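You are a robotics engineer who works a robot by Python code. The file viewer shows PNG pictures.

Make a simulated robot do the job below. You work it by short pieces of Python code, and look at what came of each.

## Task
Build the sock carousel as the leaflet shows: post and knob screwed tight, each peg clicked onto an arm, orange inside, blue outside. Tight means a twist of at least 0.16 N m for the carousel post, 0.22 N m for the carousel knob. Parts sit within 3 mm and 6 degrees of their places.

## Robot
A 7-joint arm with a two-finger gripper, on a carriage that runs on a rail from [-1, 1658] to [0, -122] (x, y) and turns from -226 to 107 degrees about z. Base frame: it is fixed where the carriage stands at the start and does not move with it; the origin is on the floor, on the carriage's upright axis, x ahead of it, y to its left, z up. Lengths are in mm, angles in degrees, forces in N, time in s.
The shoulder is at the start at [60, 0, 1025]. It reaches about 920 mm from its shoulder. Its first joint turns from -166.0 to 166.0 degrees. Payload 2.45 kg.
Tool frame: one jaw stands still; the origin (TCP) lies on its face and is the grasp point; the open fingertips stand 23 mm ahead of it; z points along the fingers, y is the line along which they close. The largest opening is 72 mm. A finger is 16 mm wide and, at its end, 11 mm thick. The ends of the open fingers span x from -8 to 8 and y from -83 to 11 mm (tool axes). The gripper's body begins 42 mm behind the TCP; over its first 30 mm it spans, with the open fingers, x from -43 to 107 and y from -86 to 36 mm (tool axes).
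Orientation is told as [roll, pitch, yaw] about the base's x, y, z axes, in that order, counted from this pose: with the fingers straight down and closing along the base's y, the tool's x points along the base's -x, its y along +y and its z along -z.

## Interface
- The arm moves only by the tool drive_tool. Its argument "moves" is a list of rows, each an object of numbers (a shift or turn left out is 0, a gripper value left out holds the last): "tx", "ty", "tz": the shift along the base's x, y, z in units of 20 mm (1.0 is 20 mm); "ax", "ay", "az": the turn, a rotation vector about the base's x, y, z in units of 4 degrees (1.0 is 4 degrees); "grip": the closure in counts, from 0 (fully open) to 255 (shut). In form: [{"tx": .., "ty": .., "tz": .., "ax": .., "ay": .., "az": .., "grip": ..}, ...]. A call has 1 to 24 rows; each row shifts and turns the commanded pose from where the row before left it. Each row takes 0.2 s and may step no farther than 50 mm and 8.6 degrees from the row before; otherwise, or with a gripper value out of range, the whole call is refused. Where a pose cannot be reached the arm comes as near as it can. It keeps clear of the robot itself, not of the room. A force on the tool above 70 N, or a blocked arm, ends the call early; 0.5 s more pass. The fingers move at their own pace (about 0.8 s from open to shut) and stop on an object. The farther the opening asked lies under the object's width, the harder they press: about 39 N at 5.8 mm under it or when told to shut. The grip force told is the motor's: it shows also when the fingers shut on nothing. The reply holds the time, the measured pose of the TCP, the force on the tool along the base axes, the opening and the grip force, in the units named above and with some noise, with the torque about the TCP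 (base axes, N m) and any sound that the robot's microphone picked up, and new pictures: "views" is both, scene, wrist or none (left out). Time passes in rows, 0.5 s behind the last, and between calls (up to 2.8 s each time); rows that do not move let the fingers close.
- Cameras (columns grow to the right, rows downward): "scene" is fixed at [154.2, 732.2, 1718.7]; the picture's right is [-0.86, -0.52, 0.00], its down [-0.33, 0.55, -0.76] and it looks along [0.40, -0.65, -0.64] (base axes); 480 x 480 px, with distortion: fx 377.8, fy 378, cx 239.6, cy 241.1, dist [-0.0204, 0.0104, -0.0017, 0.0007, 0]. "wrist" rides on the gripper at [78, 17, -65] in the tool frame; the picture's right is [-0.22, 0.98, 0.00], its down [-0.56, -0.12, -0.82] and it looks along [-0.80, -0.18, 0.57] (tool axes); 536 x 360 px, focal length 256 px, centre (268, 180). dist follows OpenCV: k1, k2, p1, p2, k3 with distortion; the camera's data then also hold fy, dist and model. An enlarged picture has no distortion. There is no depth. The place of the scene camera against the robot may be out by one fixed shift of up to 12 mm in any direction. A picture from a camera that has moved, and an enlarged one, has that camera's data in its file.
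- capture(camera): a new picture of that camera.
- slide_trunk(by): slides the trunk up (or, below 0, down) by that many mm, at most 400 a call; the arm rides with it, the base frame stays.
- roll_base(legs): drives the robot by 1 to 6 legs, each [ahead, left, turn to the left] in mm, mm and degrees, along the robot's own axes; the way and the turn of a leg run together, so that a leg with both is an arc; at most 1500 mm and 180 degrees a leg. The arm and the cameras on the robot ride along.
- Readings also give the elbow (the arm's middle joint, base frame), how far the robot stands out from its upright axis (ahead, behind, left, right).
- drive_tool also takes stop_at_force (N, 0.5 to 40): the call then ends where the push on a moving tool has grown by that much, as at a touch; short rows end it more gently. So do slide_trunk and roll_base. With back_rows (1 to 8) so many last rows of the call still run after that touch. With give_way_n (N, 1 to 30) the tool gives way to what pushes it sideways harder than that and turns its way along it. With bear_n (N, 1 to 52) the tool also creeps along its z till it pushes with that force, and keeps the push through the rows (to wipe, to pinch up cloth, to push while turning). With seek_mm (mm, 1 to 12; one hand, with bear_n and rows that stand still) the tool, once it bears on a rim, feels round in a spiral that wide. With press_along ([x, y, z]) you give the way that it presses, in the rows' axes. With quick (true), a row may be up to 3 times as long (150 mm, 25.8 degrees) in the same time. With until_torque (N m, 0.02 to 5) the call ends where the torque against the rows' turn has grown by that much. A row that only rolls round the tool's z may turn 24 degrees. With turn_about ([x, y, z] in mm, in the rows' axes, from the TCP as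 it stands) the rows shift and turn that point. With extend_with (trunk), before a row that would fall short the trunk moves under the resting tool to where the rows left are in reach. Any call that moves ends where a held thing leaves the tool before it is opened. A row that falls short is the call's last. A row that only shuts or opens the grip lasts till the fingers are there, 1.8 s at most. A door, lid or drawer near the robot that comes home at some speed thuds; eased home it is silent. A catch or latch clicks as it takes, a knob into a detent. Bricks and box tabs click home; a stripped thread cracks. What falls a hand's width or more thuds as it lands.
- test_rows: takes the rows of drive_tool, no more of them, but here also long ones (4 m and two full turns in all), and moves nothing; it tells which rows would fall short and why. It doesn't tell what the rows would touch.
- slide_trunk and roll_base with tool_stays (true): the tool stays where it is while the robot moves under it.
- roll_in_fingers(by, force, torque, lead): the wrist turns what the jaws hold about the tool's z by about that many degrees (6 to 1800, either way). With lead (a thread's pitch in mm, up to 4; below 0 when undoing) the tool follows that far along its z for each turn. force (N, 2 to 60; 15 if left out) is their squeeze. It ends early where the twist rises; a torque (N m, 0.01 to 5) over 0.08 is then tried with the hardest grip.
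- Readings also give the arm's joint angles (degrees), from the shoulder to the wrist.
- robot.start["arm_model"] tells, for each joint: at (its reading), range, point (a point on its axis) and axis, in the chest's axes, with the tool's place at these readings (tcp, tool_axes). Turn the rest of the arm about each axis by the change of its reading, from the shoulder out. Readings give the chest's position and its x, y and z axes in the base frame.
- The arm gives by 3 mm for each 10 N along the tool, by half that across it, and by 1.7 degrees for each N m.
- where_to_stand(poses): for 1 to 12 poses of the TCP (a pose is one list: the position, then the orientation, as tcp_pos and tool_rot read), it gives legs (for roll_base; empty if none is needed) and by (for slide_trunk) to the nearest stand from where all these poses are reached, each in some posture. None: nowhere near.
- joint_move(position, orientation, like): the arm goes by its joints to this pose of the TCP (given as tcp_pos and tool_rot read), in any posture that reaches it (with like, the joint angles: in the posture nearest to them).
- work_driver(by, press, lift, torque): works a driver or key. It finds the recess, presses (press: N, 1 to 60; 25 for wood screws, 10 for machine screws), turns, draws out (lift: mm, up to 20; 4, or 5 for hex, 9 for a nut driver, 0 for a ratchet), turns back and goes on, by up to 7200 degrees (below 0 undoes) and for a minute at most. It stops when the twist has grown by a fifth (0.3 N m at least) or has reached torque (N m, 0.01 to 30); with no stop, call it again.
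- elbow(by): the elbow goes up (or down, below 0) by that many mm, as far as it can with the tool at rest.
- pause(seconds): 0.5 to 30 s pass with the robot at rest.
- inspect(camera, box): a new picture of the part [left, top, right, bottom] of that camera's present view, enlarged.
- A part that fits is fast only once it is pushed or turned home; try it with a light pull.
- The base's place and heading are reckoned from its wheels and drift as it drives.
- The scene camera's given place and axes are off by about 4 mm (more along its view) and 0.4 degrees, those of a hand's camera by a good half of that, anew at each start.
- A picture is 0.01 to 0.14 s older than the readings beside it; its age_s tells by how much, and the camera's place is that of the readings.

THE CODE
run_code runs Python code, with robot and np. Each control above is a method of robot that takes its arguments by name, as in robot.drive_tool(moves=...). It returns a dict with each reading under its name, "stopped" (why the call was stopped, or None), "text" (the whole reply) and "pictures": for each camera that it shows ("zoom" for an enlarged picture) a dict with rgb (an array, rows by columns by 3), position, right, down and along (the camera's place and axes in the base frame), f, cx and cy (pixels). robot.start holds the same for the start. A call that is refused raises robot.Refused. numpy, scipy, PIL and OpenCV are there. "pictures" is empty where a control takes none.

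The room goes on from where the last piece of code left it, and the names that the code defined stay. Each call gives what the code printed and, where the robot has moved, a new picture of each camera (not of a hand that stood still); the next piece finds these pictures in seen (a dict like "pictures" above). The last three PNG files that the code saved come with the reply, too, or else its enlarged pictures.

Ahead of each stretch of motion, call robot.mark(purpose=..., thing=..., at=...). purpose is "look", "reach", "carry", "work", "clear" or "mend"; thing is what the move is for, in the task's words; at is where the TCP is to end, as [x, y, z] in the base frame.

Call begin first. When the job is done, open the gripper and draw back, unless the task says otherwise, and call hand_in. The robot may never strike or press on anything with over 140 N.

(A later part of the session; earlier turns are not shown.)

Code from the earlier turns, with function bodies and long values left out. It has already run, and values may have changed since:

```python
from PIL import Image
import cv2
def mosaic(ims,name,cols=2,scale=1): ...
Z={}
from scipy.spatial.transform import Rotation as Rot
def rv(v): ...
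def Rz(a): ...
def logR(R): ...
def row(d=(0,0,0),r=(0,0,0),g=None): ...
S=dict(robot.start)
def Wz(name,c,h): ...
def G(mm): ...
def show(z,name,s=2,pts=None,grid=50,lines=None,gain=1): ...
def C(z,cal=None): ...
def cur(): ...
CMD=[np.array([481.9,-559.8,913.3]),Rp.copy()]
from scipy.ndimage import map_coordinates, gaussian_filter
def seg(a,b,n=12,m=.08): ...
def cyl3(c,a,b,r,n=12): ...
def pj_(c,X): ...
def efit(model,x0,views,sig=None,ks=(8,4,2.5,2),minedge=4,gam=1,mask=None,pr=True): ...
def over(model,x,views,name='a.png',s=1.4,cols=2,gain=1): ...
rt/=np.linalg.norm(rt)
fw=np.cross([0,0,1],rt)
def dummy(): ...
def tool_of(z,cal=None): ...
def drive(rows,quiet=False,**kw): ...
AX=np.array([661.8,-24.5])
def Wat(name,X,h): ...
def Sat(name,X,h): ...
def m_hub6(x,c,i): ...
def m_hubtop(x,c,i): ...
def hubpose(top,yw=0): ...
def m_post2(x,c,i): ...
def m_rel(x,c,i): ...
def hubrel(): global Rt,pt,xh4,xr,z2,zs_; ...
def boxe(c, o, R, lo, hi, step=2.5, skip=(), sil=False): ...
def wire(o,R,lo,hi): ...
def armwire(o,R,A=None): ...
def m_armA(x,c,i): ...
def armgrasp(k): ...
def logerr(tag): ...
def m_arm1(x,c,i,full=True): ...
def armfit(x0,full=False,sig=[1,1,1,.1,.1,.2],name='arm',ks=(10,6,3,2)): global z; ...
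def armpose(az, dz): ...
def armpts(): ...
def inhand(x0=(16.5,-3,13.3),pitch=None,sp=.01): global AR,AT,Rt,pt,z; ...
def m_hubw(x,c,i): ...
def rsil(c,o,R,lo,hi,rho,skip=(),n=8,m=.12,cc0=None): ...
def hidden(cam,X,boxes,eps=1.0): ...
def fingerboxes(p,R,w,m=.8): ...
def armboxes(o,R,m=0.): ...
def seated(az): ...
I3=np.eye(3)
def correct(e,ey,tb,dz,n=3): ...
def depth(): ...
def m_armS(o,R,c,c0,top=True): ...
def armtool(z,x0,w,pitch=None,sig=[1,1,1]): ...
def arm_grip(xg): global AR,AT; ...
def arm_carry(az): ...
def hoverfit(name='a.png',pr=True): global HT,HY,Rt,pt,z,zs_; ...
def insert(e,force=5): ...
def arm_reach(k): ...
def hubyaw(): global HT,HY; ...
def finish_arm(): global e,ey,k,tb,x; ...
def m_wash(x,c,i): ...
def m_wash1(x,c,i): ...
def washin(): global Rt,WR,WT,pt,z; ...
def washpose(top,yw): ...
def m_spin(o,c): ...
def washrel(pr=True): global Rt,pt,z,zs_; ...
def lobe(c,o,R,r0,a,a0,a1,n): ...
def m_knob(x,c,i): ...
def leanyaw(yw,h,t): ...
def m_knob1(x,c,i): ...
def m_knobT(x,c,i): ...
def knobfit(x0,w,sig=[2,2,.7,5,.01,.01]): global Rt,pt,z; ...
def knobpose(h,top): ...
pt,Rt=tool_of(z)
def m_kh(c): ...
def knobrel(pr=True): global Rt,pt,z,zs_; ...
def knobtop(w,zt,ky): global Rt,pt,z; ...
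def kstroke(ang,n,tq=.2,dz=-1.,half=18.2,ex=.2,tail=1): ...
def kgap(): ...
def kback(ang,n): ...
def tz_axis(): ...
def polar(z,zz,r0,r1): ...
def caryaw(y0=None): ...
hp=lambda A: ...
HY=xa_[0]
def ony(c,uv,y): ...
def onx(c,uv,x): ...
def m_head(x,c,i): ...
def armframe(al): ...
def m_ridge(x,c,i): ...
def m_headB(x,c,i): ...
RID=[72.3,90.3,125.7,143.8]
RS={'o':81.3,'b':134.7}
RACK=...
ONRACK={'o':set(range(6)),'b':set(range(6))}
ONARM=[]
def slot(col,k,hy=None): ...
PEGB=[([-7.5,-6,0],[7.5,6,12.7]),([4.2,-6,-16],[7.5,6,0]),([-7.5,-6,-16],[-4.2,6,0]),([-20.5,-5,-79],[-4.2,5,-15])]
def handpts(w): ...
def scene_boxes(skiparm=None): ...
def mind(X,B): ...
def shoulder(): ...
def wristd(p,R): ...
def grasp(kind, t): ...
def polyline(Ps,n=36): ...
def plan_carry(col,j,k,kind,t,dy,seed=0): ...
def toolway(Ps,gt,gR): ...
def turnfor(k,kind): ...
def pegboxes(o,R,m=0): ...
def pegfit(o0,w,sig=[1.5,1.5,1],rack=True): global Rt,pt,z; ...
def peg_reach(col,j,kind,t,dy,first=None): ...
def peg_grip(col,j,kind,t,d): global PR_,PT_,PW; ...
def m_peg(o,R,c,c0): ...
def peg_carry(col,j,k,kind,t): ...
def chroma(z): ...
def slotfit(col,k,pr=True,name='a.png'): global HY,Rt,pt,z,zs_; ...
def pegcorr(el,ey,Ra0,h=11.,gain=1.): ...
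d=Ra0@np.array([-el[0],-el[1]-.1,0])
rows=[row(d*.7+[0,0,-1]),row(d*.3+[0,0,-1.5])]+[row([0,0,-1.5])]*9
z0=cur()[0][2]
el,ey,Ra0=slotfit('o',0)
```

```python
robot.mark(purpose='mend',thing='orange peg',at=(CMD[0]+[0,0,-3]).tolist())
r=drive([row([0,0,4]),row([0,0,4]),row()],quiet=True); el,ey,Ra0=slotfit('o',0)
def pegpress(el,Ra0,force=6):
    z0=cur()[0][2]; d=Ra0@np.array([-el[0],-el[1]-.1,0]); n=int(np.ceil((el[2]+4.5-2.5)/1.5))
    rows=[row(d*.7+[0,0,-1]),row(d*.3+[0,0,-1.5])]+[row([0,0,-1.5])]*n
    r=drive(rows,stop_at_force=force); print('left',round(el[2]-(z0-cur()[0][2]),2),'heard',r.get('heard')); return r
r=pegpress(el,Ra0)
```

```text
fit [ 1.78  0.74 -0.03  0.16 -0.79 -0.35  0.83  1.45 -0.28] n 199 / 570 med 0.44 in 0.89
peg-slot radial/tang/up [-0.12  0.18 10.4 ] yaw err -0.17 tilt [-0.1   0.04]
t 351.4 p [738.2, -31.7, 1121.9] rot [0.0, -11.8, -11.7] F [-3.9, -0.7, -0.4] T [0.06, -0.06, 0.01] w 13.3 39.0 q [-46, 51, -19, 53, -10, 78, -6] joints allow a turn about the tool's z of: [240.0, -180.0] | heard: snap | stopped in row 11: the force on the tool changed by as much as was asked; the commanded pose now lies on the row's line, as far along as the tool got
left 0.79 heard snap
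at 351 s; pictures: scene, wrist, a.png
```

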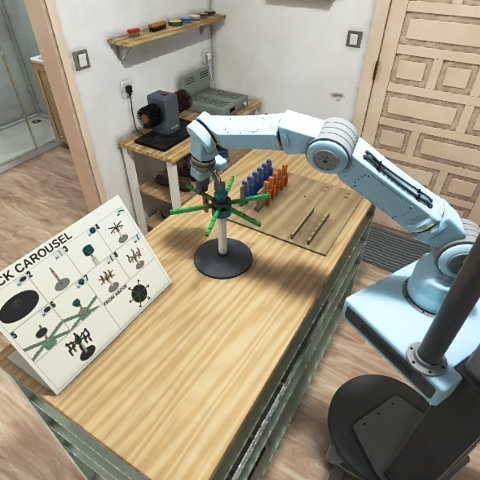

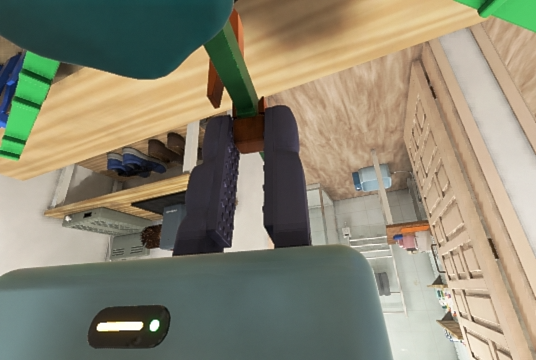

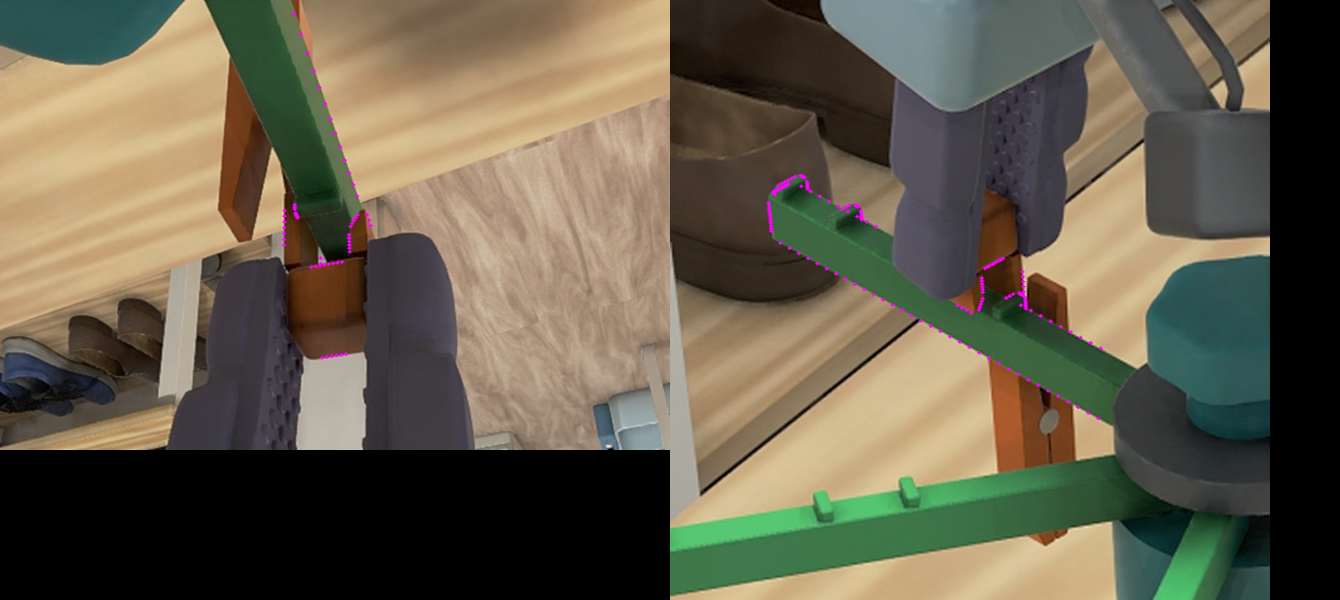

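```python
def pegpull(col):
    F=np.array(S['force']); robot.mark(purpose='work',thing=('orange' if col=='o' else 'blue')+' peg',at=(CMD[0]+[0,0,1]).tolist())
    a=Wz('pl0',(250,60),120)
    if np.hypot(F[0],F[1])>2.5: drive([row([F[0]*.13,F[1]*.13,0])],quiet=True)
    r=drive([row([0,0,.4])]*7,stop_at_force=1.6); b=Wz('pl1',(250,60),120)
    ga=cv2.cvtColor(a['rgb'],cv2.COLOR_RGB2GRAY); gb=cv2.cvtColor(b['rgb'],cv2.COLOR_RGB2GRAY)
    return r['stopped'] is not None and r.get('heard') is None
ok=pegpull('o'); print(ok); dummy()
```

```text
t 352.9 p [738.0, -31.7, 1122.0] rot [0.0, -11.8, -11.7] F [-1.4, -0.3, -0.8] T [0.1, -0.07, -0.01] w 13.3 38.3 q [-46, 51, -19, 53, -10, 78, -6] joints allow a turn about the tool's z of: [240.0, -180.0] | stopped in row 4: the force on the tool changed by as much as was asked; the commanded pose now lies on the row's line, as far along as the tool got
True
at 353 s; pictures: scene, wrist, a.png
```

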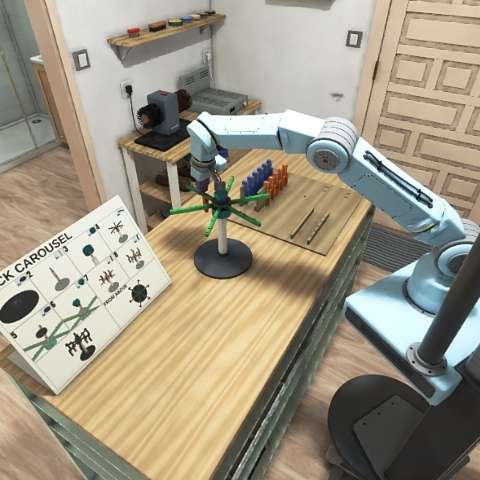

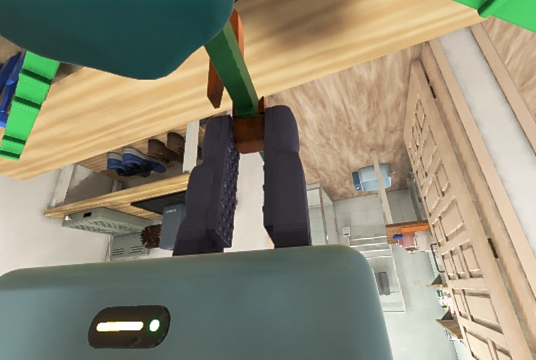

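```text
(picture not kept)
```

```python
def peg_release(col,k):
    Ra=CMD[1].copy(); ONARM.append((col,k)); robot.mark(purpose='clear',thing=('orange' if col=='o' else 'blue')+' peg',at=(CMD[0]+[0,0,32]).tolist())
    wd=wristd(CMD[0]+[0,0,32],Ra); back=np.zeros(3)
    if wd>724: v=shoulder()-CMD[0]; v[2]=0; back=v/np.linalg.norm(v)*(wd-724)*1.1
    r=drive([row([0,0,-.3],g=G(PW+9)),row(Ra[:,1]*3.5),row([0,0,7]),row(np.array([0,0,10])+back*.3),row(np.array([0,0,15])+back*.7)],quiet=True)
    if r.get('heard'): print('HEARD',r['heard'])
def carfit():
    global HY,AX
    zz=Sat('cy',[AX[0],AX[1],1080],55); p,R=cur(); fb=fingerboxes(p,R,S['grip_width'],3)+sum([pegboxes(*slot(c_,k),2) for c_,k in ONARM],[]); MK={}; y0=HY
    def m(x,c,i):
        L=[]; sh=rt*x[1]+fw*x[2]
        for k in range(6):
            o,Ra=armframe(x[0]+60*k); o0,R0_=armframe(y0+60*k)
            L+=rsil(c,o+sh,Ra,[42,-4,-11.9],[147.7,4,0],.7,skip=range(4,12),n=16,m=.03,cc0=R0_.T@(c['position']-o0))
        return L+cyl3(c,np.r_[AX,1000]+sh,np.r_[AX,1035]+sh,13,8)
    def mask(c,i,U,X): MK[0]=~hidden(c['position'],X,fb); return MK[0]
    x=efit(m,[y0,0,0],[chroma(zz)],sig=[10,1,1],ks=(8,4,2),mask=mask); HY=x[0]; return zz,x
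def fetch(col,j,kind,t,dyprev):
    d=peg_reach(col,j,kind,t,dyprev); gR=grasp(kind,t)[1]; dt=gR.T@d
    assert abs(dt[0])<3 and -8.5<dt[1]<-1 and abs(dt[2])<3,dt
    peg_grip(col,j,kind,t,d); zz,x=carfit()
    mosaic([np.array(Image.open('a.png'))[::2,::2],show(zz,None,1.,grid=0)],'b.png')
def peg_grip(col,j,kind,t,d):
    global PT_,PR_,PW
    gt,gR,w=grasp(kind,t); PW=w; dt=gR.T@d; dt[1]+=(0 if kind=='across' else .3); dd=gR@(dt*[.7,1,.7])
    r=drive([row(dd*.65,g=G(w+4)),row(dd*.35),row(g=255),row()])
    x=pegfit(RACK[col][j],w); PT_=Rt.T@(x-pt); PR_=Rt.T@I3
    yt=PR_.T@[0,1,0]; want=gR[:,1]; PR_=PR_@Rot.from_rotvec(np.cross(want,yt)).as_matrix()
    print('peg in tool',PT_,'ideal',-gR.T@gt); ONRACK[col].discard(j)
peg_release('o',0); fetch('o',1,'across',10,78)
```

```text
rows 17 clear 26 wrist 689
t 358.0 p [697.2, -353.5, 996.2] rot [-0.1, -9.8, -89.6] F [0.2, 1.0, -0.5] T [-0.01, 0.0, 0.01] w 24.7 0.1 q [-28, 62, -37, 60, 6, 73, 39] joints allow a turn about the tool's z of: [190.0, -240.0]
   err down [-0.64 -1.17 -1.1   0.27  0.05  0.39]
fit [ 686.06 -354.69  974.61] n 57 / 93 med 0.44 in 0.65
peg offset from ideal grasp [-3.4   1.58  2.01]
t 359.3 p [693.5, -352.2, 997.0] rot [-0.1, -9.7, -89.7] F [-1.6, -0.3, -0.9] T [0.01, 0.03, 0.03] w 13.5 38.5 q [-29, 61, -37, 62, 6, 73, 39] mean force: [-0.41, 0.21, 0.25] | joints allow a turn about the tool's z of: [190.0, -240.0]
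fit [ 687.15 -355.09  973.92] n 48 / 93 med 0.32 in 0.73
peg in tool [ 2.01 -6.09 22.33] ideal [ 1.09 -7.3  22.7 ]
fit [-11.53  -0.25   1.17] n 189 / 208 med 0.49 in 0.83
at 359 s; pictures: scene, wrist, a.png, b.png
```

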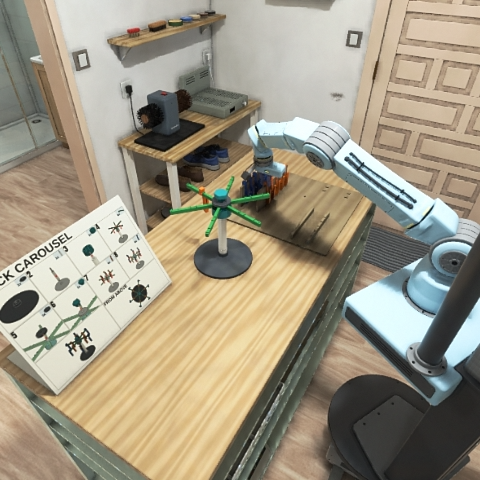

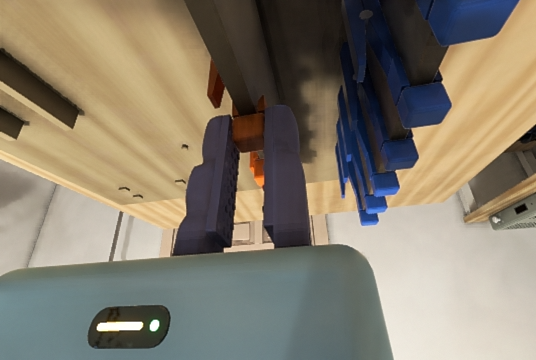

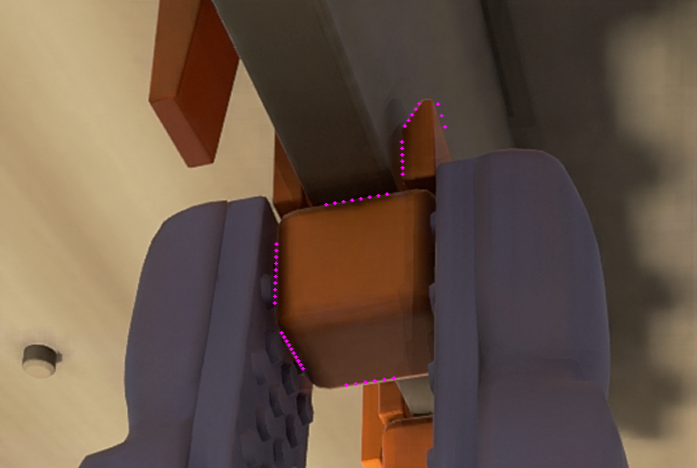

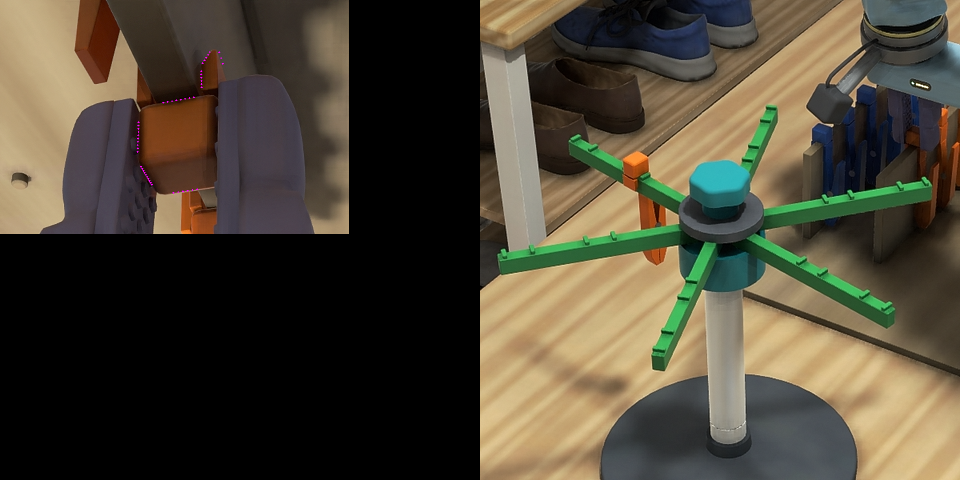

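```python
peg_carry('o',1,1,'across',10); el,ey,Ra0=slotfit('o',1)
```

```text
o 1 -> 1 across 10 turn 138 len 491 clear 18 wrist 712 vias [660, -186, 1206, 719, 5, 1202, 723, 10, 1187]
rows 21 clear 18 wrist 714
t 363.7 p [710.9, 38.2, 1134.0] rot [-0.1, -9.7, 48.4] F [0.1, -0.4, 0.0] T [0.05, 0.03, 0.02] w 13.5 38.8 q [-43, 50, -2, 52, -16, 83, -61] joints allow a turn about the tool's z of: [300.0, -120.0]
   err hover [-0.2  -0.25 -0.74 -0.03 -0.03 -0.08]
fit [ 2.31 -1.68 -0.08 -0.34 -0.9  -0.23  0.8   3.33 -0.02] n 113 / 557 med 0.39 in 0.74
peg-slot radial/tang/up [-1.61 -0.58 12.7 ] yaw err 0.26 tilt [-0.04  0.01]
at 364 s; pictures: scene, wrist, a.png
```

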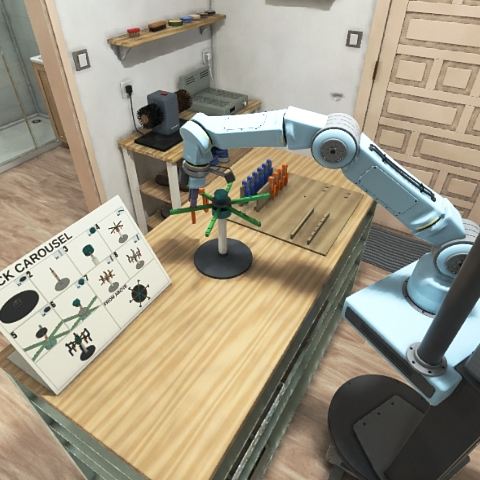

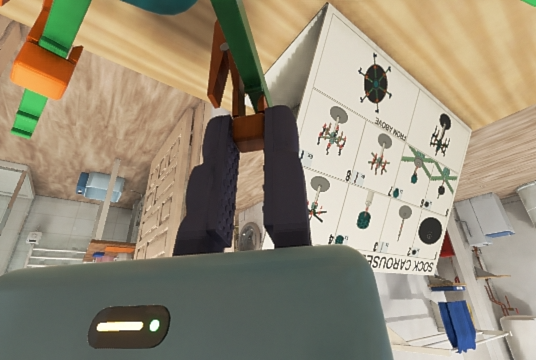

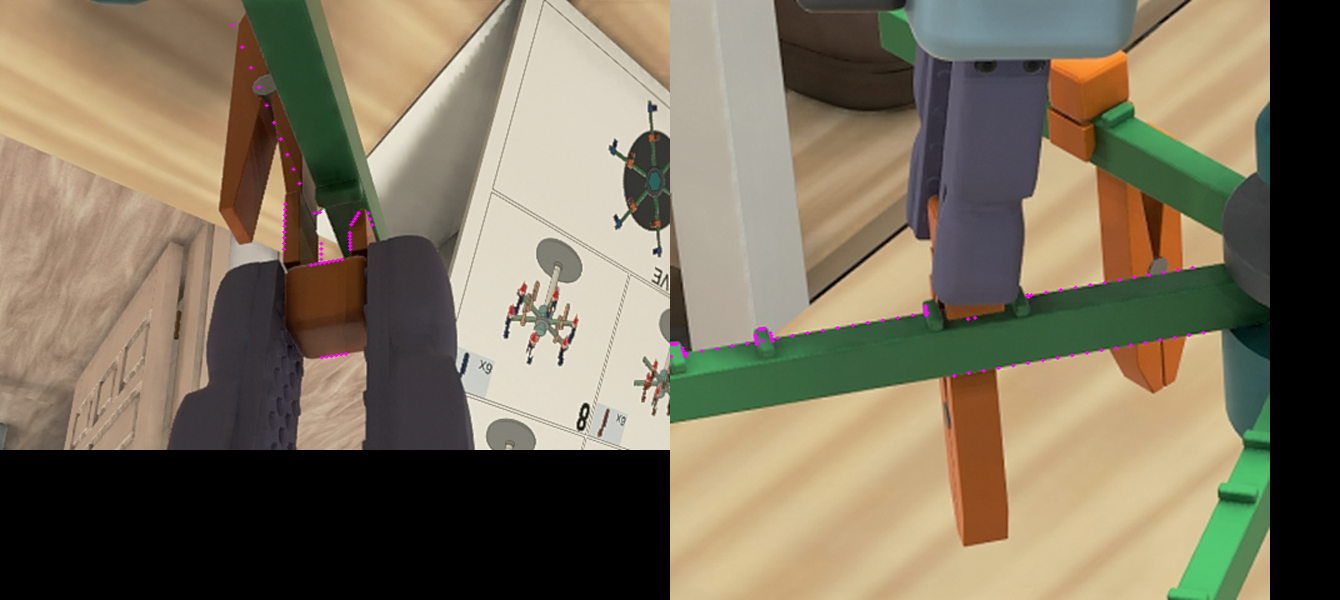

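```python
c=C(Z['speg0']); o_=RACK['o'][0]
for n,uv in dict(bl=(371,739),bm=(398,745),br=(418,749),cl=(356,680),cr=(440,703),lt=(359,490),piv=(404,562),edge=(449,520)).items(): print(n,ony(c,np.array(uv)/1.6,o_[1]+5)-o_)
o_=RACK['o'][1]
for n,uv in dict(tipl=(574,275),tipr=(588,280),nl=(496,253),nr=(513,258),piv=(530,470)).items(): print(n,ony(c,np.array(uv)/1.6,o_[1]+5)-o_)
def prism(c,o,R,poly,hw,c0,n=8,skipfaces=()):
    # silhouette edges of a convex polygon (u,z), counter-clockwise, drawn out to v=+-hw
    poly=np.array(poly,float); m=len(poly); P_=lambda q,v:o+R@np.array([q[0],v,q[1]]); L=[]
    vis=[]
    for a in range(m):
        e=poly[(a+1)%m]-poly[a]; nn=np.array([e[1],-e[0]]); vis.append(nn@(np.array([c0[0],c0[2]])-poly[a])>0)
    for a in range(m):
        if a not in skipfaces:
            for sv in (1,-1):
                if vis[a]!=(c0[1]*sv>hw): L.append(seg(P_(poly[a],sv*hw),P_(poly[(a+1)%m],sv*hw),n))
        if vis[a]!=vis[a-1] and a not in skipfaces and (a-1)%m not in skipfaces: L.append(seg(P_(poly[a],-hw),P_(poly[a],hw),6,.15))
    return L
def bodypoly(x): return [(x[0],-20),(x[1],-18),(x[2],x[5]),(x[3],x[6]),(x[4],x[6]),(x[0],x[5])]
def m_body(x,c,i):
    return sum([prism(c,RACK[cc][k],I3,bodypoly(x),x[7],c['position']-RACK[cc][k],skipfaces=(0,5,4)) for cc,k in ([('o',0),('o',1)] if i==0 else [('o',k) for k in range(6)])],[])
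vs=[Z['speg0'],Z['s_pegs']]
xB=efit(m_body,[-4.8,-20.5,-18,-15,-8,-68,-79,5],[chroma(v) for v in vs],sig=[.1,1,1,1,1,2,2,.2],ks=(8,4,2)); over(m_body,xB,vs,s=1.3)
```

```text
bl [ -7.54   5.   -81.09]
bm [-12.08   5.   -80.51]
br [-15.44   5.   -80.  ]
cl [ -4.58   5.   -71.47]
cr [-18.67   5.   -70.49]
lt [ -3.62   5.   -38.  ]
piv [-11.56   5.   -47.88]
edge [-18.54   5.   -38.04]
tipl [-17.94   5.   -17.05]
tipr [-20.26   5.   -17.14]
nl [ -5.02   5.   -17.52]
nr [ -7.84   5.   -17.45]
piv [-12.69   5.   -53.12]
Traceback (most recent call last):
  File "code122", line 22, in <module>
    xB=efit(m_body,[-4.8,-20.5,-18,-15,-8,-68,-79,5],[chroma(v) for v in vs],sig=[.1,1,1,1,1,2,2,.2],ks=(8,4,2)); over(m_body,xB,vs,s=1.3)
  File "code23", line 39, in efit
    s=least_squares(res,x,loss='cauchy',f_scale=max(.5,k/5)); x=s.x
  File "code23", line 36, in res
    o=[(((pj_(c,np.concatenate(model(y,c,i)))-T[i][0])*T[i][1]).sum(1))[T[i][2]] for i,c in enumerate(cs)]
          ~~~~~~~~~~~~~~~~~~~~~~~~~~~~~~~~~~~^~~~~~~~
ValueError: operands could not be broadcast together with shapes (72,2) (60,2)
at 364 s; pictures: none, as the robot has not moved
```

```python
import inspect as _ins
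p,R=cur(); op0=p+R@PT_; z=Wat('ph',op0-[0,0,12],130); zs_=Sat('phs',op0-[0,0,25],30)
print(PEGB, RID, z['rgb'].shape, zs_['rgb'].shape)
mosaic([show(z,None,1.6,grid=50,gain=1.25),show(zs_,None,1.4,grid=50,gain=1.2)],'a.png')
print(op0, slot('o',1))
```

```text
[([-7.5, -6, 0], [7.5, 6, 12.7]), ([4.2, -6, -8.7], [7.5, 6, 0]), ([-7.5, -6, -16], [-4.2, 6, 0]), ([-20.5, -5, -79], [-4.2, 5, -15])] [72.3, 90.3, 125.7, 143.8] (360, 536, 3) (480, 480, 3)
[ 717.01   34.77 1110.67] (array([ 715.7 ,   36.36, 1097.4 ]), array([[-0.75, -0.66,  0.  ],
       [ 0.66, -0.75,  0.  ],
       [ 0.  ,  0.  ,  1.  ]]))
at 364 s; pictures: a.png
```

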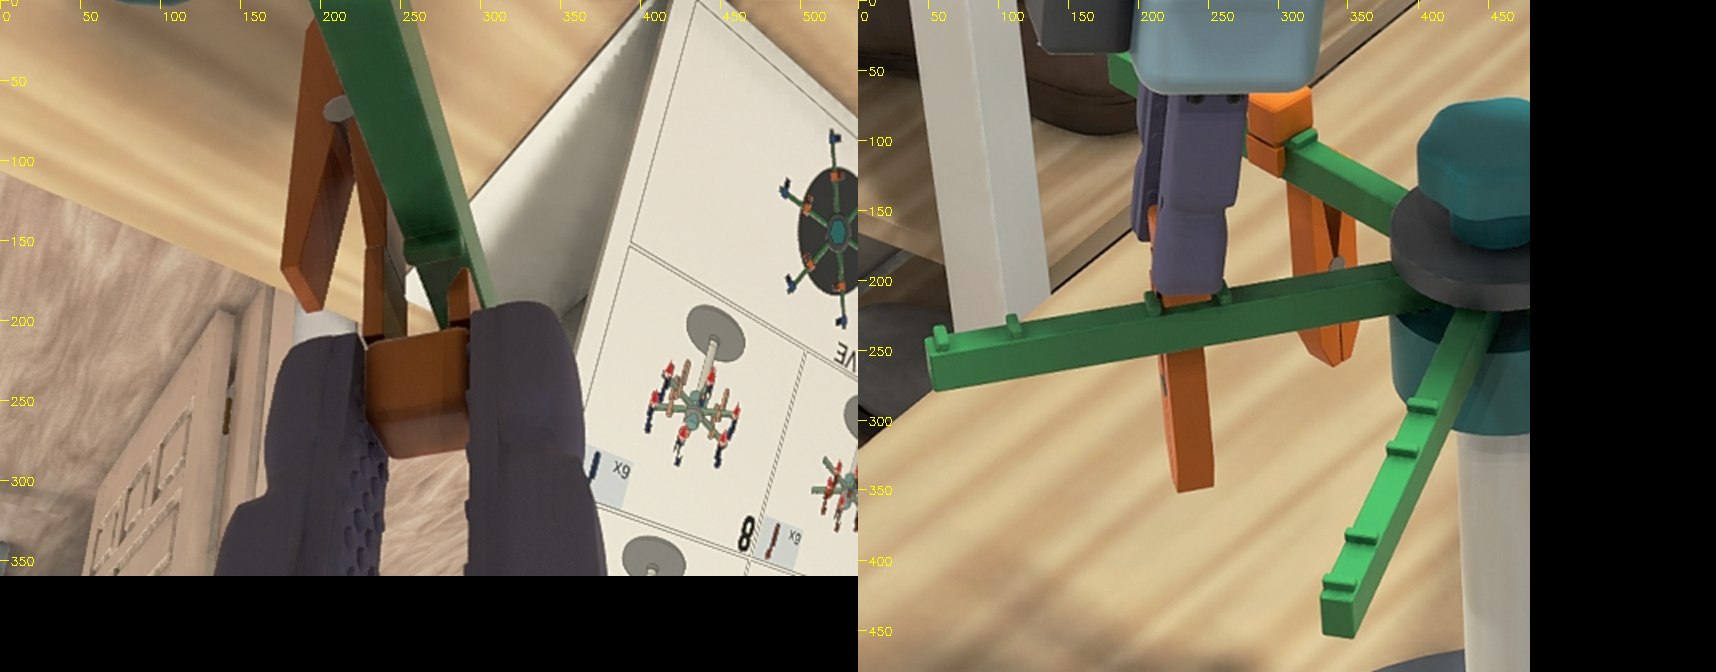

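```python
BODY=[(-4.6,-20),(-18.9,-20),(-18.7,-70.5),(-15.4,-80),(-7.5,-80),(-4.6,-71)]
def slotfit(col,k,pr=True,name='a.png',fresh=True):
    global z,zs_,pt,Rt,HY,XF
    p,R=cur(); op0=p+R@PT_
    if fresh: z=Wat('ph',op0-[0,0,12],130); zs_=Sat('phs',op0-[0,0,25],30)
    pt,Rt=tool_of(z); p,R=cur(); op0=pt+Rt@PT_; Rp_=Rt@PR_; dt0=p-pt
    oa0,Ra0=armframe(HY+60*k); ob=scene_boxes(skiparm=k); MK={};NP={};ST={}; rs=RS[col]
    hubb=[(oa0,Rz(a),[-26.5,-11,-38],[26.5,11,8]) for a in (0,45,90,135)]
    ob=[(o,R_,np.array(a)-1.5,np.array(b)+1.5) for o,R_,a,b in [b for n,b in enumerate(ob) if n not in (1,2)]+hubb]
    def poses(x,i):
        d=dt0+x[7:10]; Ra=Rz(x[3])@Ra0; oa=oa0+Ra0@[x[0]+rs,x[1],x[2]]-Ra@[rs,0,0]-d*(1-i)
        return oa,Ra,op0+Rt@x[4:7]+d*i,rv(Rt[:,1]*x[10]+Rt[:,0]*x[11])@Rp_,pt+d*i
    def m(x,c,i):
        x=np.array(x,float); oa,Ra,op,Rp,_=poses(x,i); c0=Ra0.T@(c['position']-oa0); cp=Rp_.T@(c['position']-op0); ST[i]=x.copy()
        L=rsil(c,oa,Ra,[max(32,rs-60),-4,-11.9],[147.7,4,0],.7,n=40,m=.02,cc0=c0,skip=range(4,12))+rsil(c,oa,Ra,[32,-4,-11.9],[147.7,4,0],.7,n=12,m=.15,cc0=c0,skip=(0,1,2,3,4,6,8,10))
        for r_ in RID: L+=rsil(c,oa,Ra,[r_-1.5,-4,-1.5],[r_+1.5,4,3],.8,skip=(0,1,4,5),n=6,m=.1,cc0=c0)
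        NP[i]=sum(len(l) for l in L); L+=m_peg(op,Rp,c,cp); NP[i+2]=sum(len(l) for l in L)
        if i: L+=prism(c,op,Rp,BODY,5,cp,n=10,skipfaces=(0,))
        return L
    def mask(c,i,U,X):
        n=NP[i]; n2=NP[i+2]; oa,Ra,op,Rp,ptt=poses(ST[i],i); cam=c['position']; fb=fingerboxes(ptt,Rt,PW-1,1.2)
        H=hidden(cam,X,fb[:None if i else 5],eps=0)|hidden(cam,X,ob)
        H[:n]|=hidden(cam,X[:n],pegboxes(op,Rp,1.2),eps=0)
        far=cam+(X[:n]-cam)*1.5; H[:n]|=hidden(cam,far,[(oa,Ra,[13,-3.5,-11.4],[147,3.5,-.5])])
        H[n:n2]|=hidden(cam,X[n:n2],pegboxes(op,Rp,-.9)[:3],eps=1.5)|hidden(cam,X[n:n2],pegboxes(op,Rp,0)[3:],eps=1.5)
        H[n:]|=hidden(cam,X[n:],[(oa,Ra,[12,-5,-13],[149,5,1])],eps=1.5)
        if i: H[n2:]|=hidden(cam,cam+(X[n2:]-cam)*1.5,pegboxes(op,Rp,.5)[:3]+[b for b in ob if abs(b[3][0]-b[2][0])<30 and b[3][2]<20])
        MK[i]=~H; return ~H
    vs=[chroma(z),chroma(zs_)]; sig=[.3,1.5,.3,.5,.4,.3,.4,1,1,1,.6,.4]
    x=efit(m,[0]*12,vs,sig=sig,ks=(12,8,5,3,2),gam=1,mask=mask,minedge=4,pr=pr); XF=x
    mosaic([show(v,None,1.25,pts=pj_(C(v),np.concatenate(m(x,C(v),i))[MK[i]]),gain=1.25,grid=0) for i,v in enumerate((z,zs_))],name)
    oa,Ra,op,Rp,_=poses(x,1); el=Ra0.T@(op-(oa+Ra@[rs,0,0])); ey=(np.degrees(np.arctan2(Rp[1,0],Rp[0,0]))-(HY+60*k+90+x[3])+180)%360-180
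    print('peg-slot radial/tang/up',el,'yaw err',round(ey,2),'tilt',logR(Ra0.T@Rp@Rz(-90))[:2]); return el,ey,Ra0
for _ in range(3): el,ey,Ra0=slotfit('o',1)
```

```text
fit [-0.89 -1.29 -0.08 -0.77 -1.67 -0.55  1.45 -2.1  -1.73  0.14 -1.3   1.56] n 267 / 629 med 0.53 in 0.72
peg-slot radial/tang/up [-0.24 -0.88 12.33] yaw err 0.42 tilt [-1.58 -1.29]
fit [-0.88 -1.24 -0.04 -0.71 -1.1  -0.1   0.93 -1.49 -1.   -0.02 -1.12  1.72] n 267 / 629 med 0.54 in 0.69
peg-slot radial/tang/up [ 0.05 -0.45 12.55] yaw err 0.33 tilt [-1.74 -1.11]
fit [-0.87 -1.22 -0.04 -0.68 -1.05 -0.1   0.88 -1.51 -1.02 -0.05 -1.18  1.69] n 264 / 629 med 0.52 in 0.67
peg-slot radial/tang/up [-0.04 -0.47 12.57] yaw err 0.3 tilt [-1.71 -1.18]
at 364 s; pictures: a.png
```

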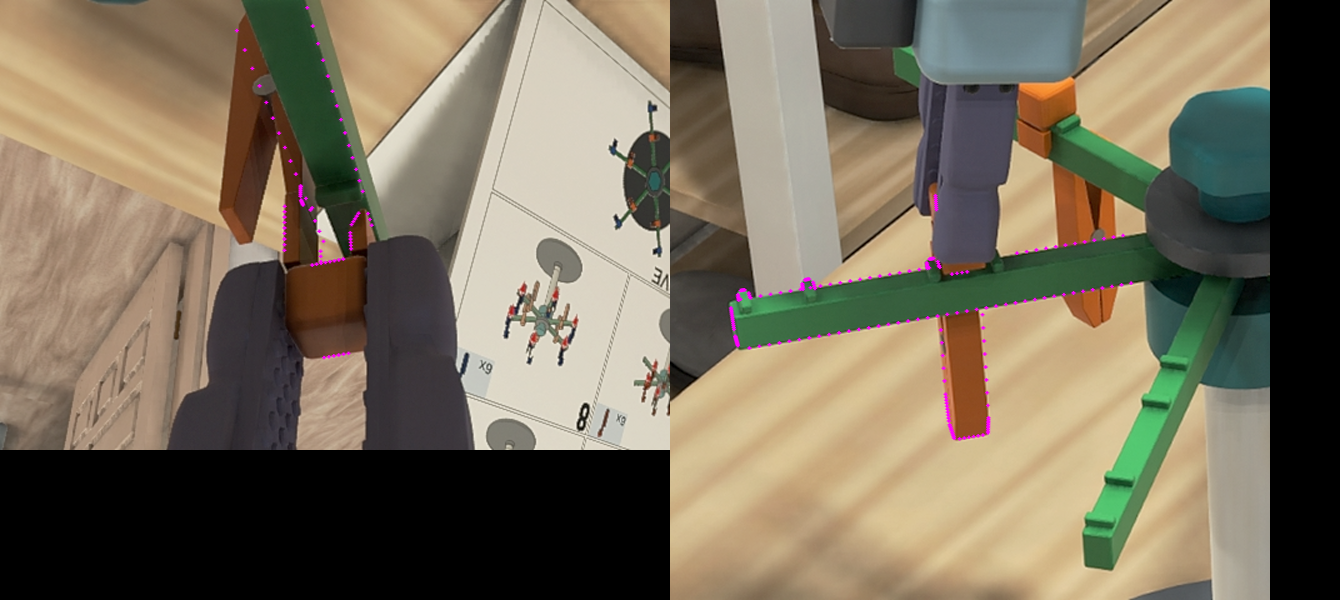

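```python
src=_ins.getsource(efit).replace('mask=None,pr=True):','mask=None,pr=True,xi=None):').replace('x=np.array(x0,float); x0=x.copy();','x0=np.array(x0,float); x=x0.copy() if xi is None else np.array(xi,float);')
EFIT_SRC=src; exec(src)
def cmask(z,cl):
    o=dict(z); a=gaussian_filter(z['rgb'].astype(float),(.7,.7,0)); s=a.sum(2)+20; r,g,b=a[...,0]/s,a[...,1]/s,a[...,2]/s
    v={'g':(g-np.maximum(r,b)-.015)/.05,'o':(r-g-.10)/.08,'b':(b-np.maximum(r,g)-.08)/.08}[cl]
    o['rgb']=np.repeat((150*np.clip(v,0,1))[...,None],3,2); return o
def slotfit(col,k,pr=True,name='a.png',fresh=True):
    global z,zs_,pt,Rt,HY,XF
    p,R=cur(); op0=p+R@PT_
    if fresh: z=Wat('ph',op0-[0,0,12],130); zs_=Sat('phs',op0-[0,0,25],30)
    pt,Rt=tool_of(z); p,R=cur(); op0=pt+Rt@PT_; Rp_=Rt@PR_; dt0=p-pt
    oa0,Ra0=armframe(HY+60*k); ob=scene_boxes(skiparm=k); MK={};NP={};ST={'stage':0}; rs=RS[col]
    hubb=[(oa0,Rz(a),[-26.5,-11,-38],[26.5,11,8]) for a in (0,45,90,135)]
    ob=[(o,R_,np.array(a)-1.5,np.array(b)+1.5) for o,R_,a,b in [b for n,b in enumerate(ob) if n not in (1,2)]+hubb]
    def poses(x,i):
        d=dt0+x[7:10]; Ra=Rz(x[3])@Ra0; oa=oa0+Ra0@[x[0]+rs,x[1],x[2]]-Ra@[rs,0,0]-d*(1-i)
        return oa,Ra,op0+Rt@x[4:7]+d*i,rv(Rt[:,1]*x[10]+Rt[:,0]*x[11])@Rp_,pt+d*i
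    def m(x,c,i):
        x=np.array(x,float); oa,Ra,op,Rp,_=poses(x,i); c0=Ra0.T@(c['position']-oa0); cp=Rp_.T@(c['position']-op0); ST[i]=x.copy()
        L=rsil(c,oa,Ra,[max(32,rs-60),-4,-11.9],[147.7,4,0],.7,n=40,m=.02,cc0=c0,skip=range(4,12))+rsil(c,oa,Ra,[32,-4,-11.9],[147.7,4,0],.7,n=12,m=.15,cc0=c0,skip=(0,1,2,3,4,6,8,10))
        if ST['stage']:
            for r_ in RID: L+=rsil(c,oa,Ra,[r_-1.5,-4,-1.5],[r_+1.5,4,3],.8,skip=(0,1,4,5),n=6,m=.1,cc0=c0)
        NP[i]=NP[i+2]=sum(len(l) for l in L)
        if ST['stage']:
            L+=m_peg(op,Rp,c,cp); NP[i+2]=sum(len(l) for l in L)
            if i: L+=prism(c,op,Rp,BODY,5,cp,n=10,skipfaces=(0,))
        return L
    def mask(c,i,U,X):
        n=NP[i]; n2=NP[i+2]; oa,Ra,op,Rp,ptt=poses(ST[i],i); cam=c['position']; fb=fingerboxes(ptt,Rt,PW-1,1.2)
        H=hidden(cam,X,fb[:None if i else 5],eps=0)|hidden(cam,X,ob)
        H[:n]|=hidden(cam,X[:n],pegboxes(op,Rp,1.2),eps=0)
        far=cam+(X[:n]-cam)*1.5; H[:n]|=hidden(cam,far,[(oa,Ra,[13,-3.5,-11.4],[147,3.5,-.5])]+ob[3:8])
        if ST['stage']:
            H[n:n2]|=hidden(cam,X[n:n2],pegboxes(op,Rp,-.9)[:3],eps=1.5)|hidden(cam,X[n:n2],pegboxes(op,Rp,0)[3:],eps=1.5)
            H[n:]|=hidden(cam,X[n:],[(oa,Ra,[12,-5,-13],[149,5,1])],eps=1.5)
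            if i: H[n2:]|=hidden(cam,cam+(X[n2:]-cam)*1.5,pegboxes(op,Rp,.5)[:3]+[b for b in ob if abs(b[3][0]-b[2][0])<30 and b[3][2]<20])
        MK[i]=~H; return ~H
    sig=[.3,1.5,.3,.5,.4,.3,.4,1,1,1,.6,.4]
    x=efit(m,[0]*12,[cmask(z,'g'),cmask(zs_,'g')],sig=sig,ks=(26,14,6,3),gam=1,mask=mask,minedge=25,pr=False); ST['stage']=1
    x=efit(m,[0]*12,[chroma(z),chroma(zs_)],sig=sig,ks=(5,4,3,2),gam=1,mask=mask,minedge=4,pr=pr,xi=x); XF=x
    mosaic([show(v,None,1.25,pts=pj_(C(v),np.concatenate(m(x,C(v),i))[MK[i]]),gain=1.25,grid=0) for i,v in enumerate((z,zs_))],name)
    oa,Ra,op,Rp,_=poses(x,1); el=Ra0.T@(op-(oa+Ra@[rs,0,0])); ey=(np.degrees(np.arctan2(Rp[1,0],Rp[0,0]))-(HY+60*k+90+x[3])+180)%360-180
    print('peg-slot radial/tang/up',el,'yaw err',round(ey,2),'tilt',logR(Ra0.T@Rp@Rz(-90))[:2]); return el,ey,Ra0
for _ in range(3): el,ey,Ra0=slotfit('o',1)
mosaic([cmask(v,c_)['rgb'].astype(np.uint8) for c_ in 'go' for v in (z,zs_)],'b.png',scale=.7)
```

```text
fit [-0.84 -0.86 -0.01 -0.13 -1.01 -0.27  0.94 -7.95 -0.29 25.68  0.04 -0.03] n 204 / 629 med 0.49 in 0.7
peg-slot radial/tang/up [-3.83  4.31 38.2 ] yaw err 0.06 tilt [-0.02  0.04]
fit [-0.79 -0.82 -0.01 -0.16 -1.03 -0.29  0.96 -8.12 -0.18 26.41  0.02 -0.03] n 204 / 629 med 0.54 in 0.71
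peg-slot radial/tang/up [-3.89  4.45 38.91] yaw err 0.09 tilt [-0.01  0.02]
fit [-0.83 -0.84 -0.01 -0.14 -1.   -0.26  0.93 -8.03 -0.19 26.23  0.04 -0.03] n 202 / 629 med 0.48 in 0.7
peg-slot radial/tang/up [-3.83  4.44 38.76] yaw err 0.06 tilt [-0.01  0.04]
at 364 s; pictures: a.png, b.png
```

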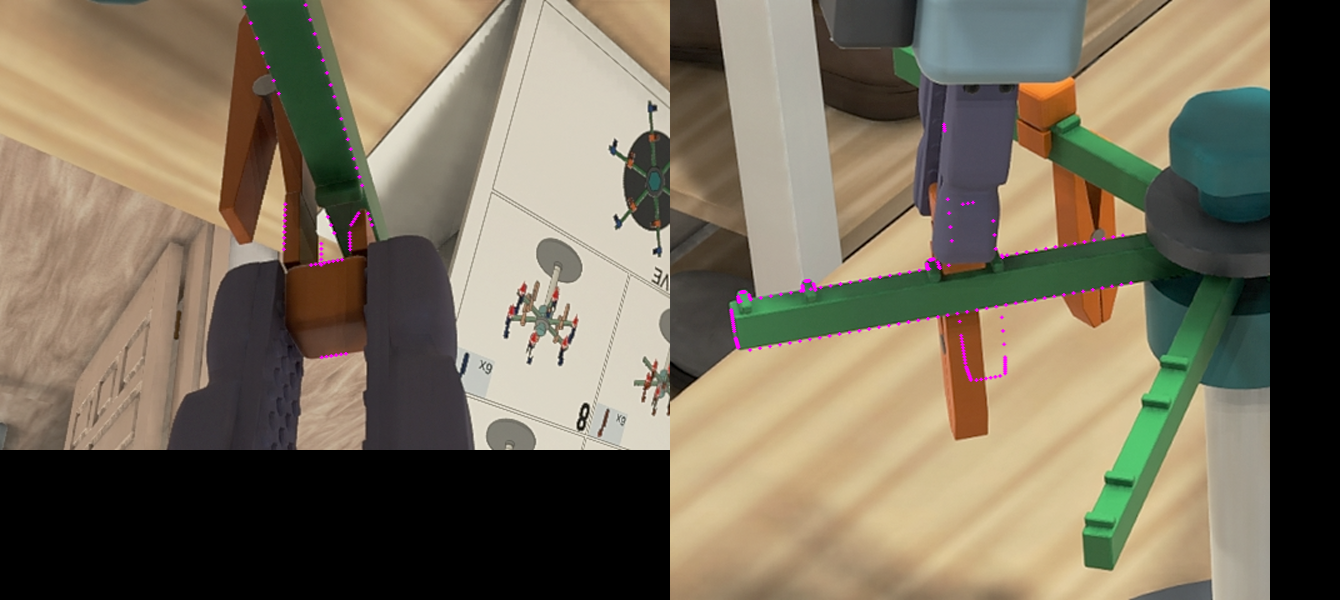

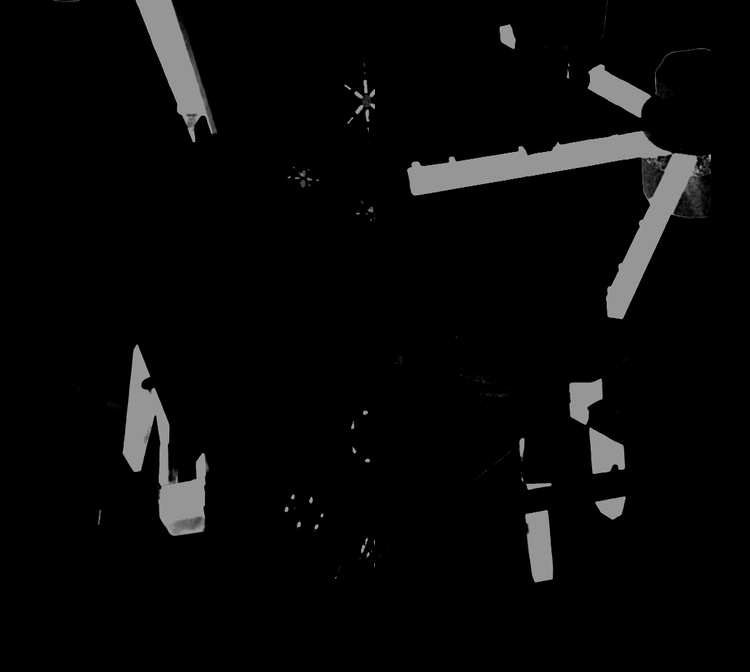

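```python
src=EFIT_SRC.replace('def efit(','def efit2(').replace('xi=None):','xi=None,wt=.5):')
src=src.replace("""            if sig is not None: o.append((y-x0)/np.array(sig))
            return np.concatenate(o)
        s=least_squares(res,x,loss='cauchy',f_scale=max(.5,k/5)); x=s.x""","""            o=np.concatenate(o); fs=max(.7,k/4); o=np.sign(o)*fs*np.sqrt(np.log1p((o/fs)**2))*wt/max(1,k/4)
            return np.r_[o,(y-x0)/np.array(sig)]
        s=least_squares(res,x); x=s.x""").replace("e=res(x)[:sum(t[2].sum() for t in T)]","e=res(x)[:sum(t[2].sum() for t in T)]/wt")
assert 'log1p' in src; exec(src)
a=z['rgb'].astype(float)
for u in range(255,292,3): print(u,a[100,u].astype(int),((a[100,u,1]-a[100,u,0])/(a[100,u].sum()+20)).round(3),end=' | ')
print()
for u in range(285,315,3): print(u,a[165,u].astype(int),((a[165,u,1]-a[165,u,0])/(a[165,u].sum()+20)).round(3),end=' | ')
```

```text
255 [22 48 24] 0.228 | 258 [21 47 24] 0.232 | 261 [20 47 23] 0.245 | 264 [19 47 23] 0.257 | 267 [21 49 25] 0.243 | 270 [23 52 27] 0.238 | 273 [30 59 33] 0.204 | 276 [ 86 101  72] 0.054 | 279 [ 90 102  71] 0.042 | 282 [ 92 103  72] 0.038 | 285 [148 135  93] -0.033 | 288 [192 160 110] -0.066 | 291 [190 154 105] -0.077 | 
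285 [22 30 18] 0.089 | 288 [23 31 17] 0.088 | 291 [23 34 17] 0.117 | 294 [31 50 27] 0.148 | 297 [ 90 102  75] 0.042 | 300 [ 93 105  78] 0.041 | 303 [ 96 104  78] 0.027 | 306 [120 114  99] -0.017 | 309 [118 112  96] -0.017 | 312 [115 108  94] -0.021 |
at 364 s; pictures: none, as the robot has not moved
```

```python
def cmask(z,cl):
    o=dict(z); a=gaussian_filter(z['rgb'].astype(float),(.7,.7,0)); s=a.sum(2)+20; r,g,b=a[...,0]/s,a[...,1]/s,a[...,2]/s
    v={'g':np.minimum((g-r+.005)/.035,(g-b-.025)/.03),'o':(r-g-.10)/.08,'b':(b-np.maximum(r,g)-.08)/.08}[cl]
    o['rgb']=np.repeat((150*np.clip(v,0,1))[...,None],3,2); return o
SF_SRC=_ins.getsource(slotfit).replace('efit(','efit2('); exec(SF_SRC)
for _ in range(3): el,ey,Ra0=slotfit('o',1)
```

```text
fit [-0.48 -0.48  0.18 -0.23 -0.25  0.05  0.12  1.22 -0.35  0.27 -0.13  0.04] n 252 / 629 med 0.47 in 0.93
peg-slot radial/tang/up [ 0.97 -2.66 13.28] yaw err 0.15 tilt [-0.08 -0.12]
fit [-0.51 -0.47  0.18 -0.22 -0.25  0.06  0.11  1.24 -0.32  0.28 -0.11  0.04] n 252 / 629 med 0.47 in 0.94
peg-slot radial/tang/up [ 1.03 -2.65 13.3 ] yaw err 0.14 tilt [-0.08 -0.1 ]
fit [-0.5  -0.48  0.18 -0.21 -0.25  0.05  0.12  1.24 -0.36  0.25 -0.12  0.05] n 254 / 629 med 0.48 in 0.93
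peg-slot radial/tang/up [ 0.99 -2.67 13.25] yaw err 0.13 tilt [-0.09 -0.12]
at 364 s; pictures: a.png
```

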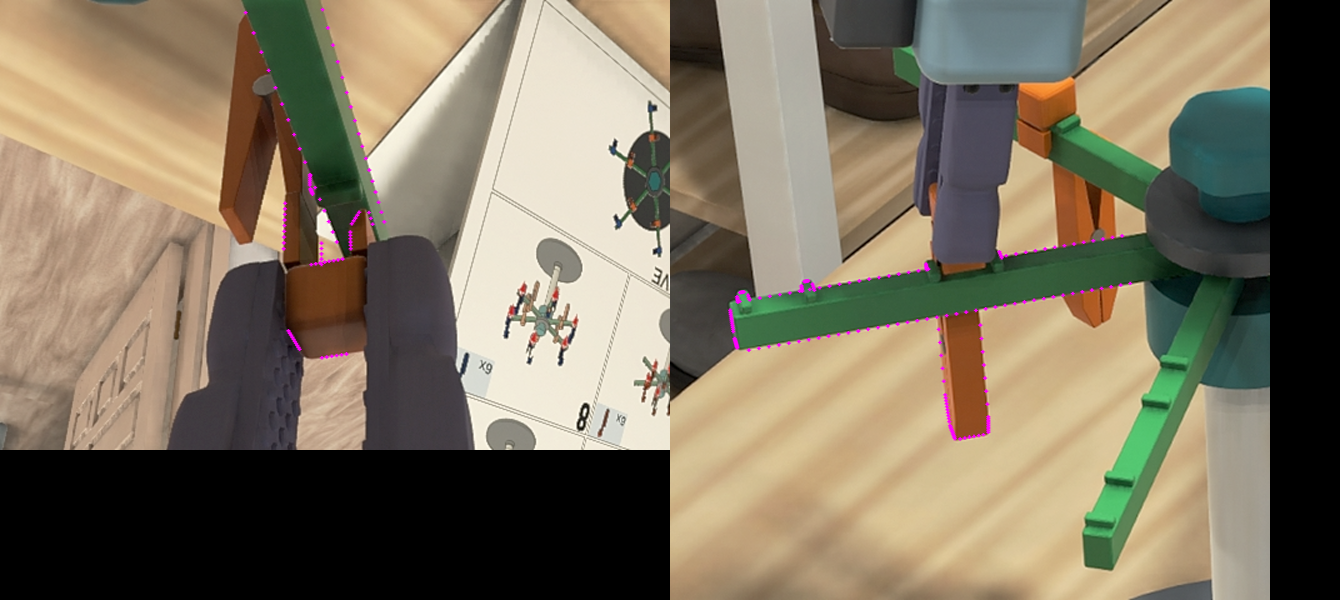

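```python
o1,R1=slot('o',1); robot.mark(purpose='carry',thing='orange peg',at=(o1-CMD[1]@PT_).tolist())
r=pegcorr(el,ey,Ra0); logerr('corr'); print(r.get('heard'),S['force'])
el,ey,Ra0=slotfit('o',1)
```

```text
err corr [ 0.87  0.82 -1.79 -0.05 -0.03  0.04]
None [-0.1, -0.4, 0.1]
fit [-0.59 -0.53  0.13 -0.2  -0.17  0.15  0.01  0.67 -0.84  0.91  0.16  0.19] n 265 / 629 med 0.46 in 0.94
peg-slot radial/tang/up [ 0.78 -0.14 10.75] yaw err 0.21 tilt [-0.24  0.18]
at 365 s; pictures: scene, wrist, a.png
```

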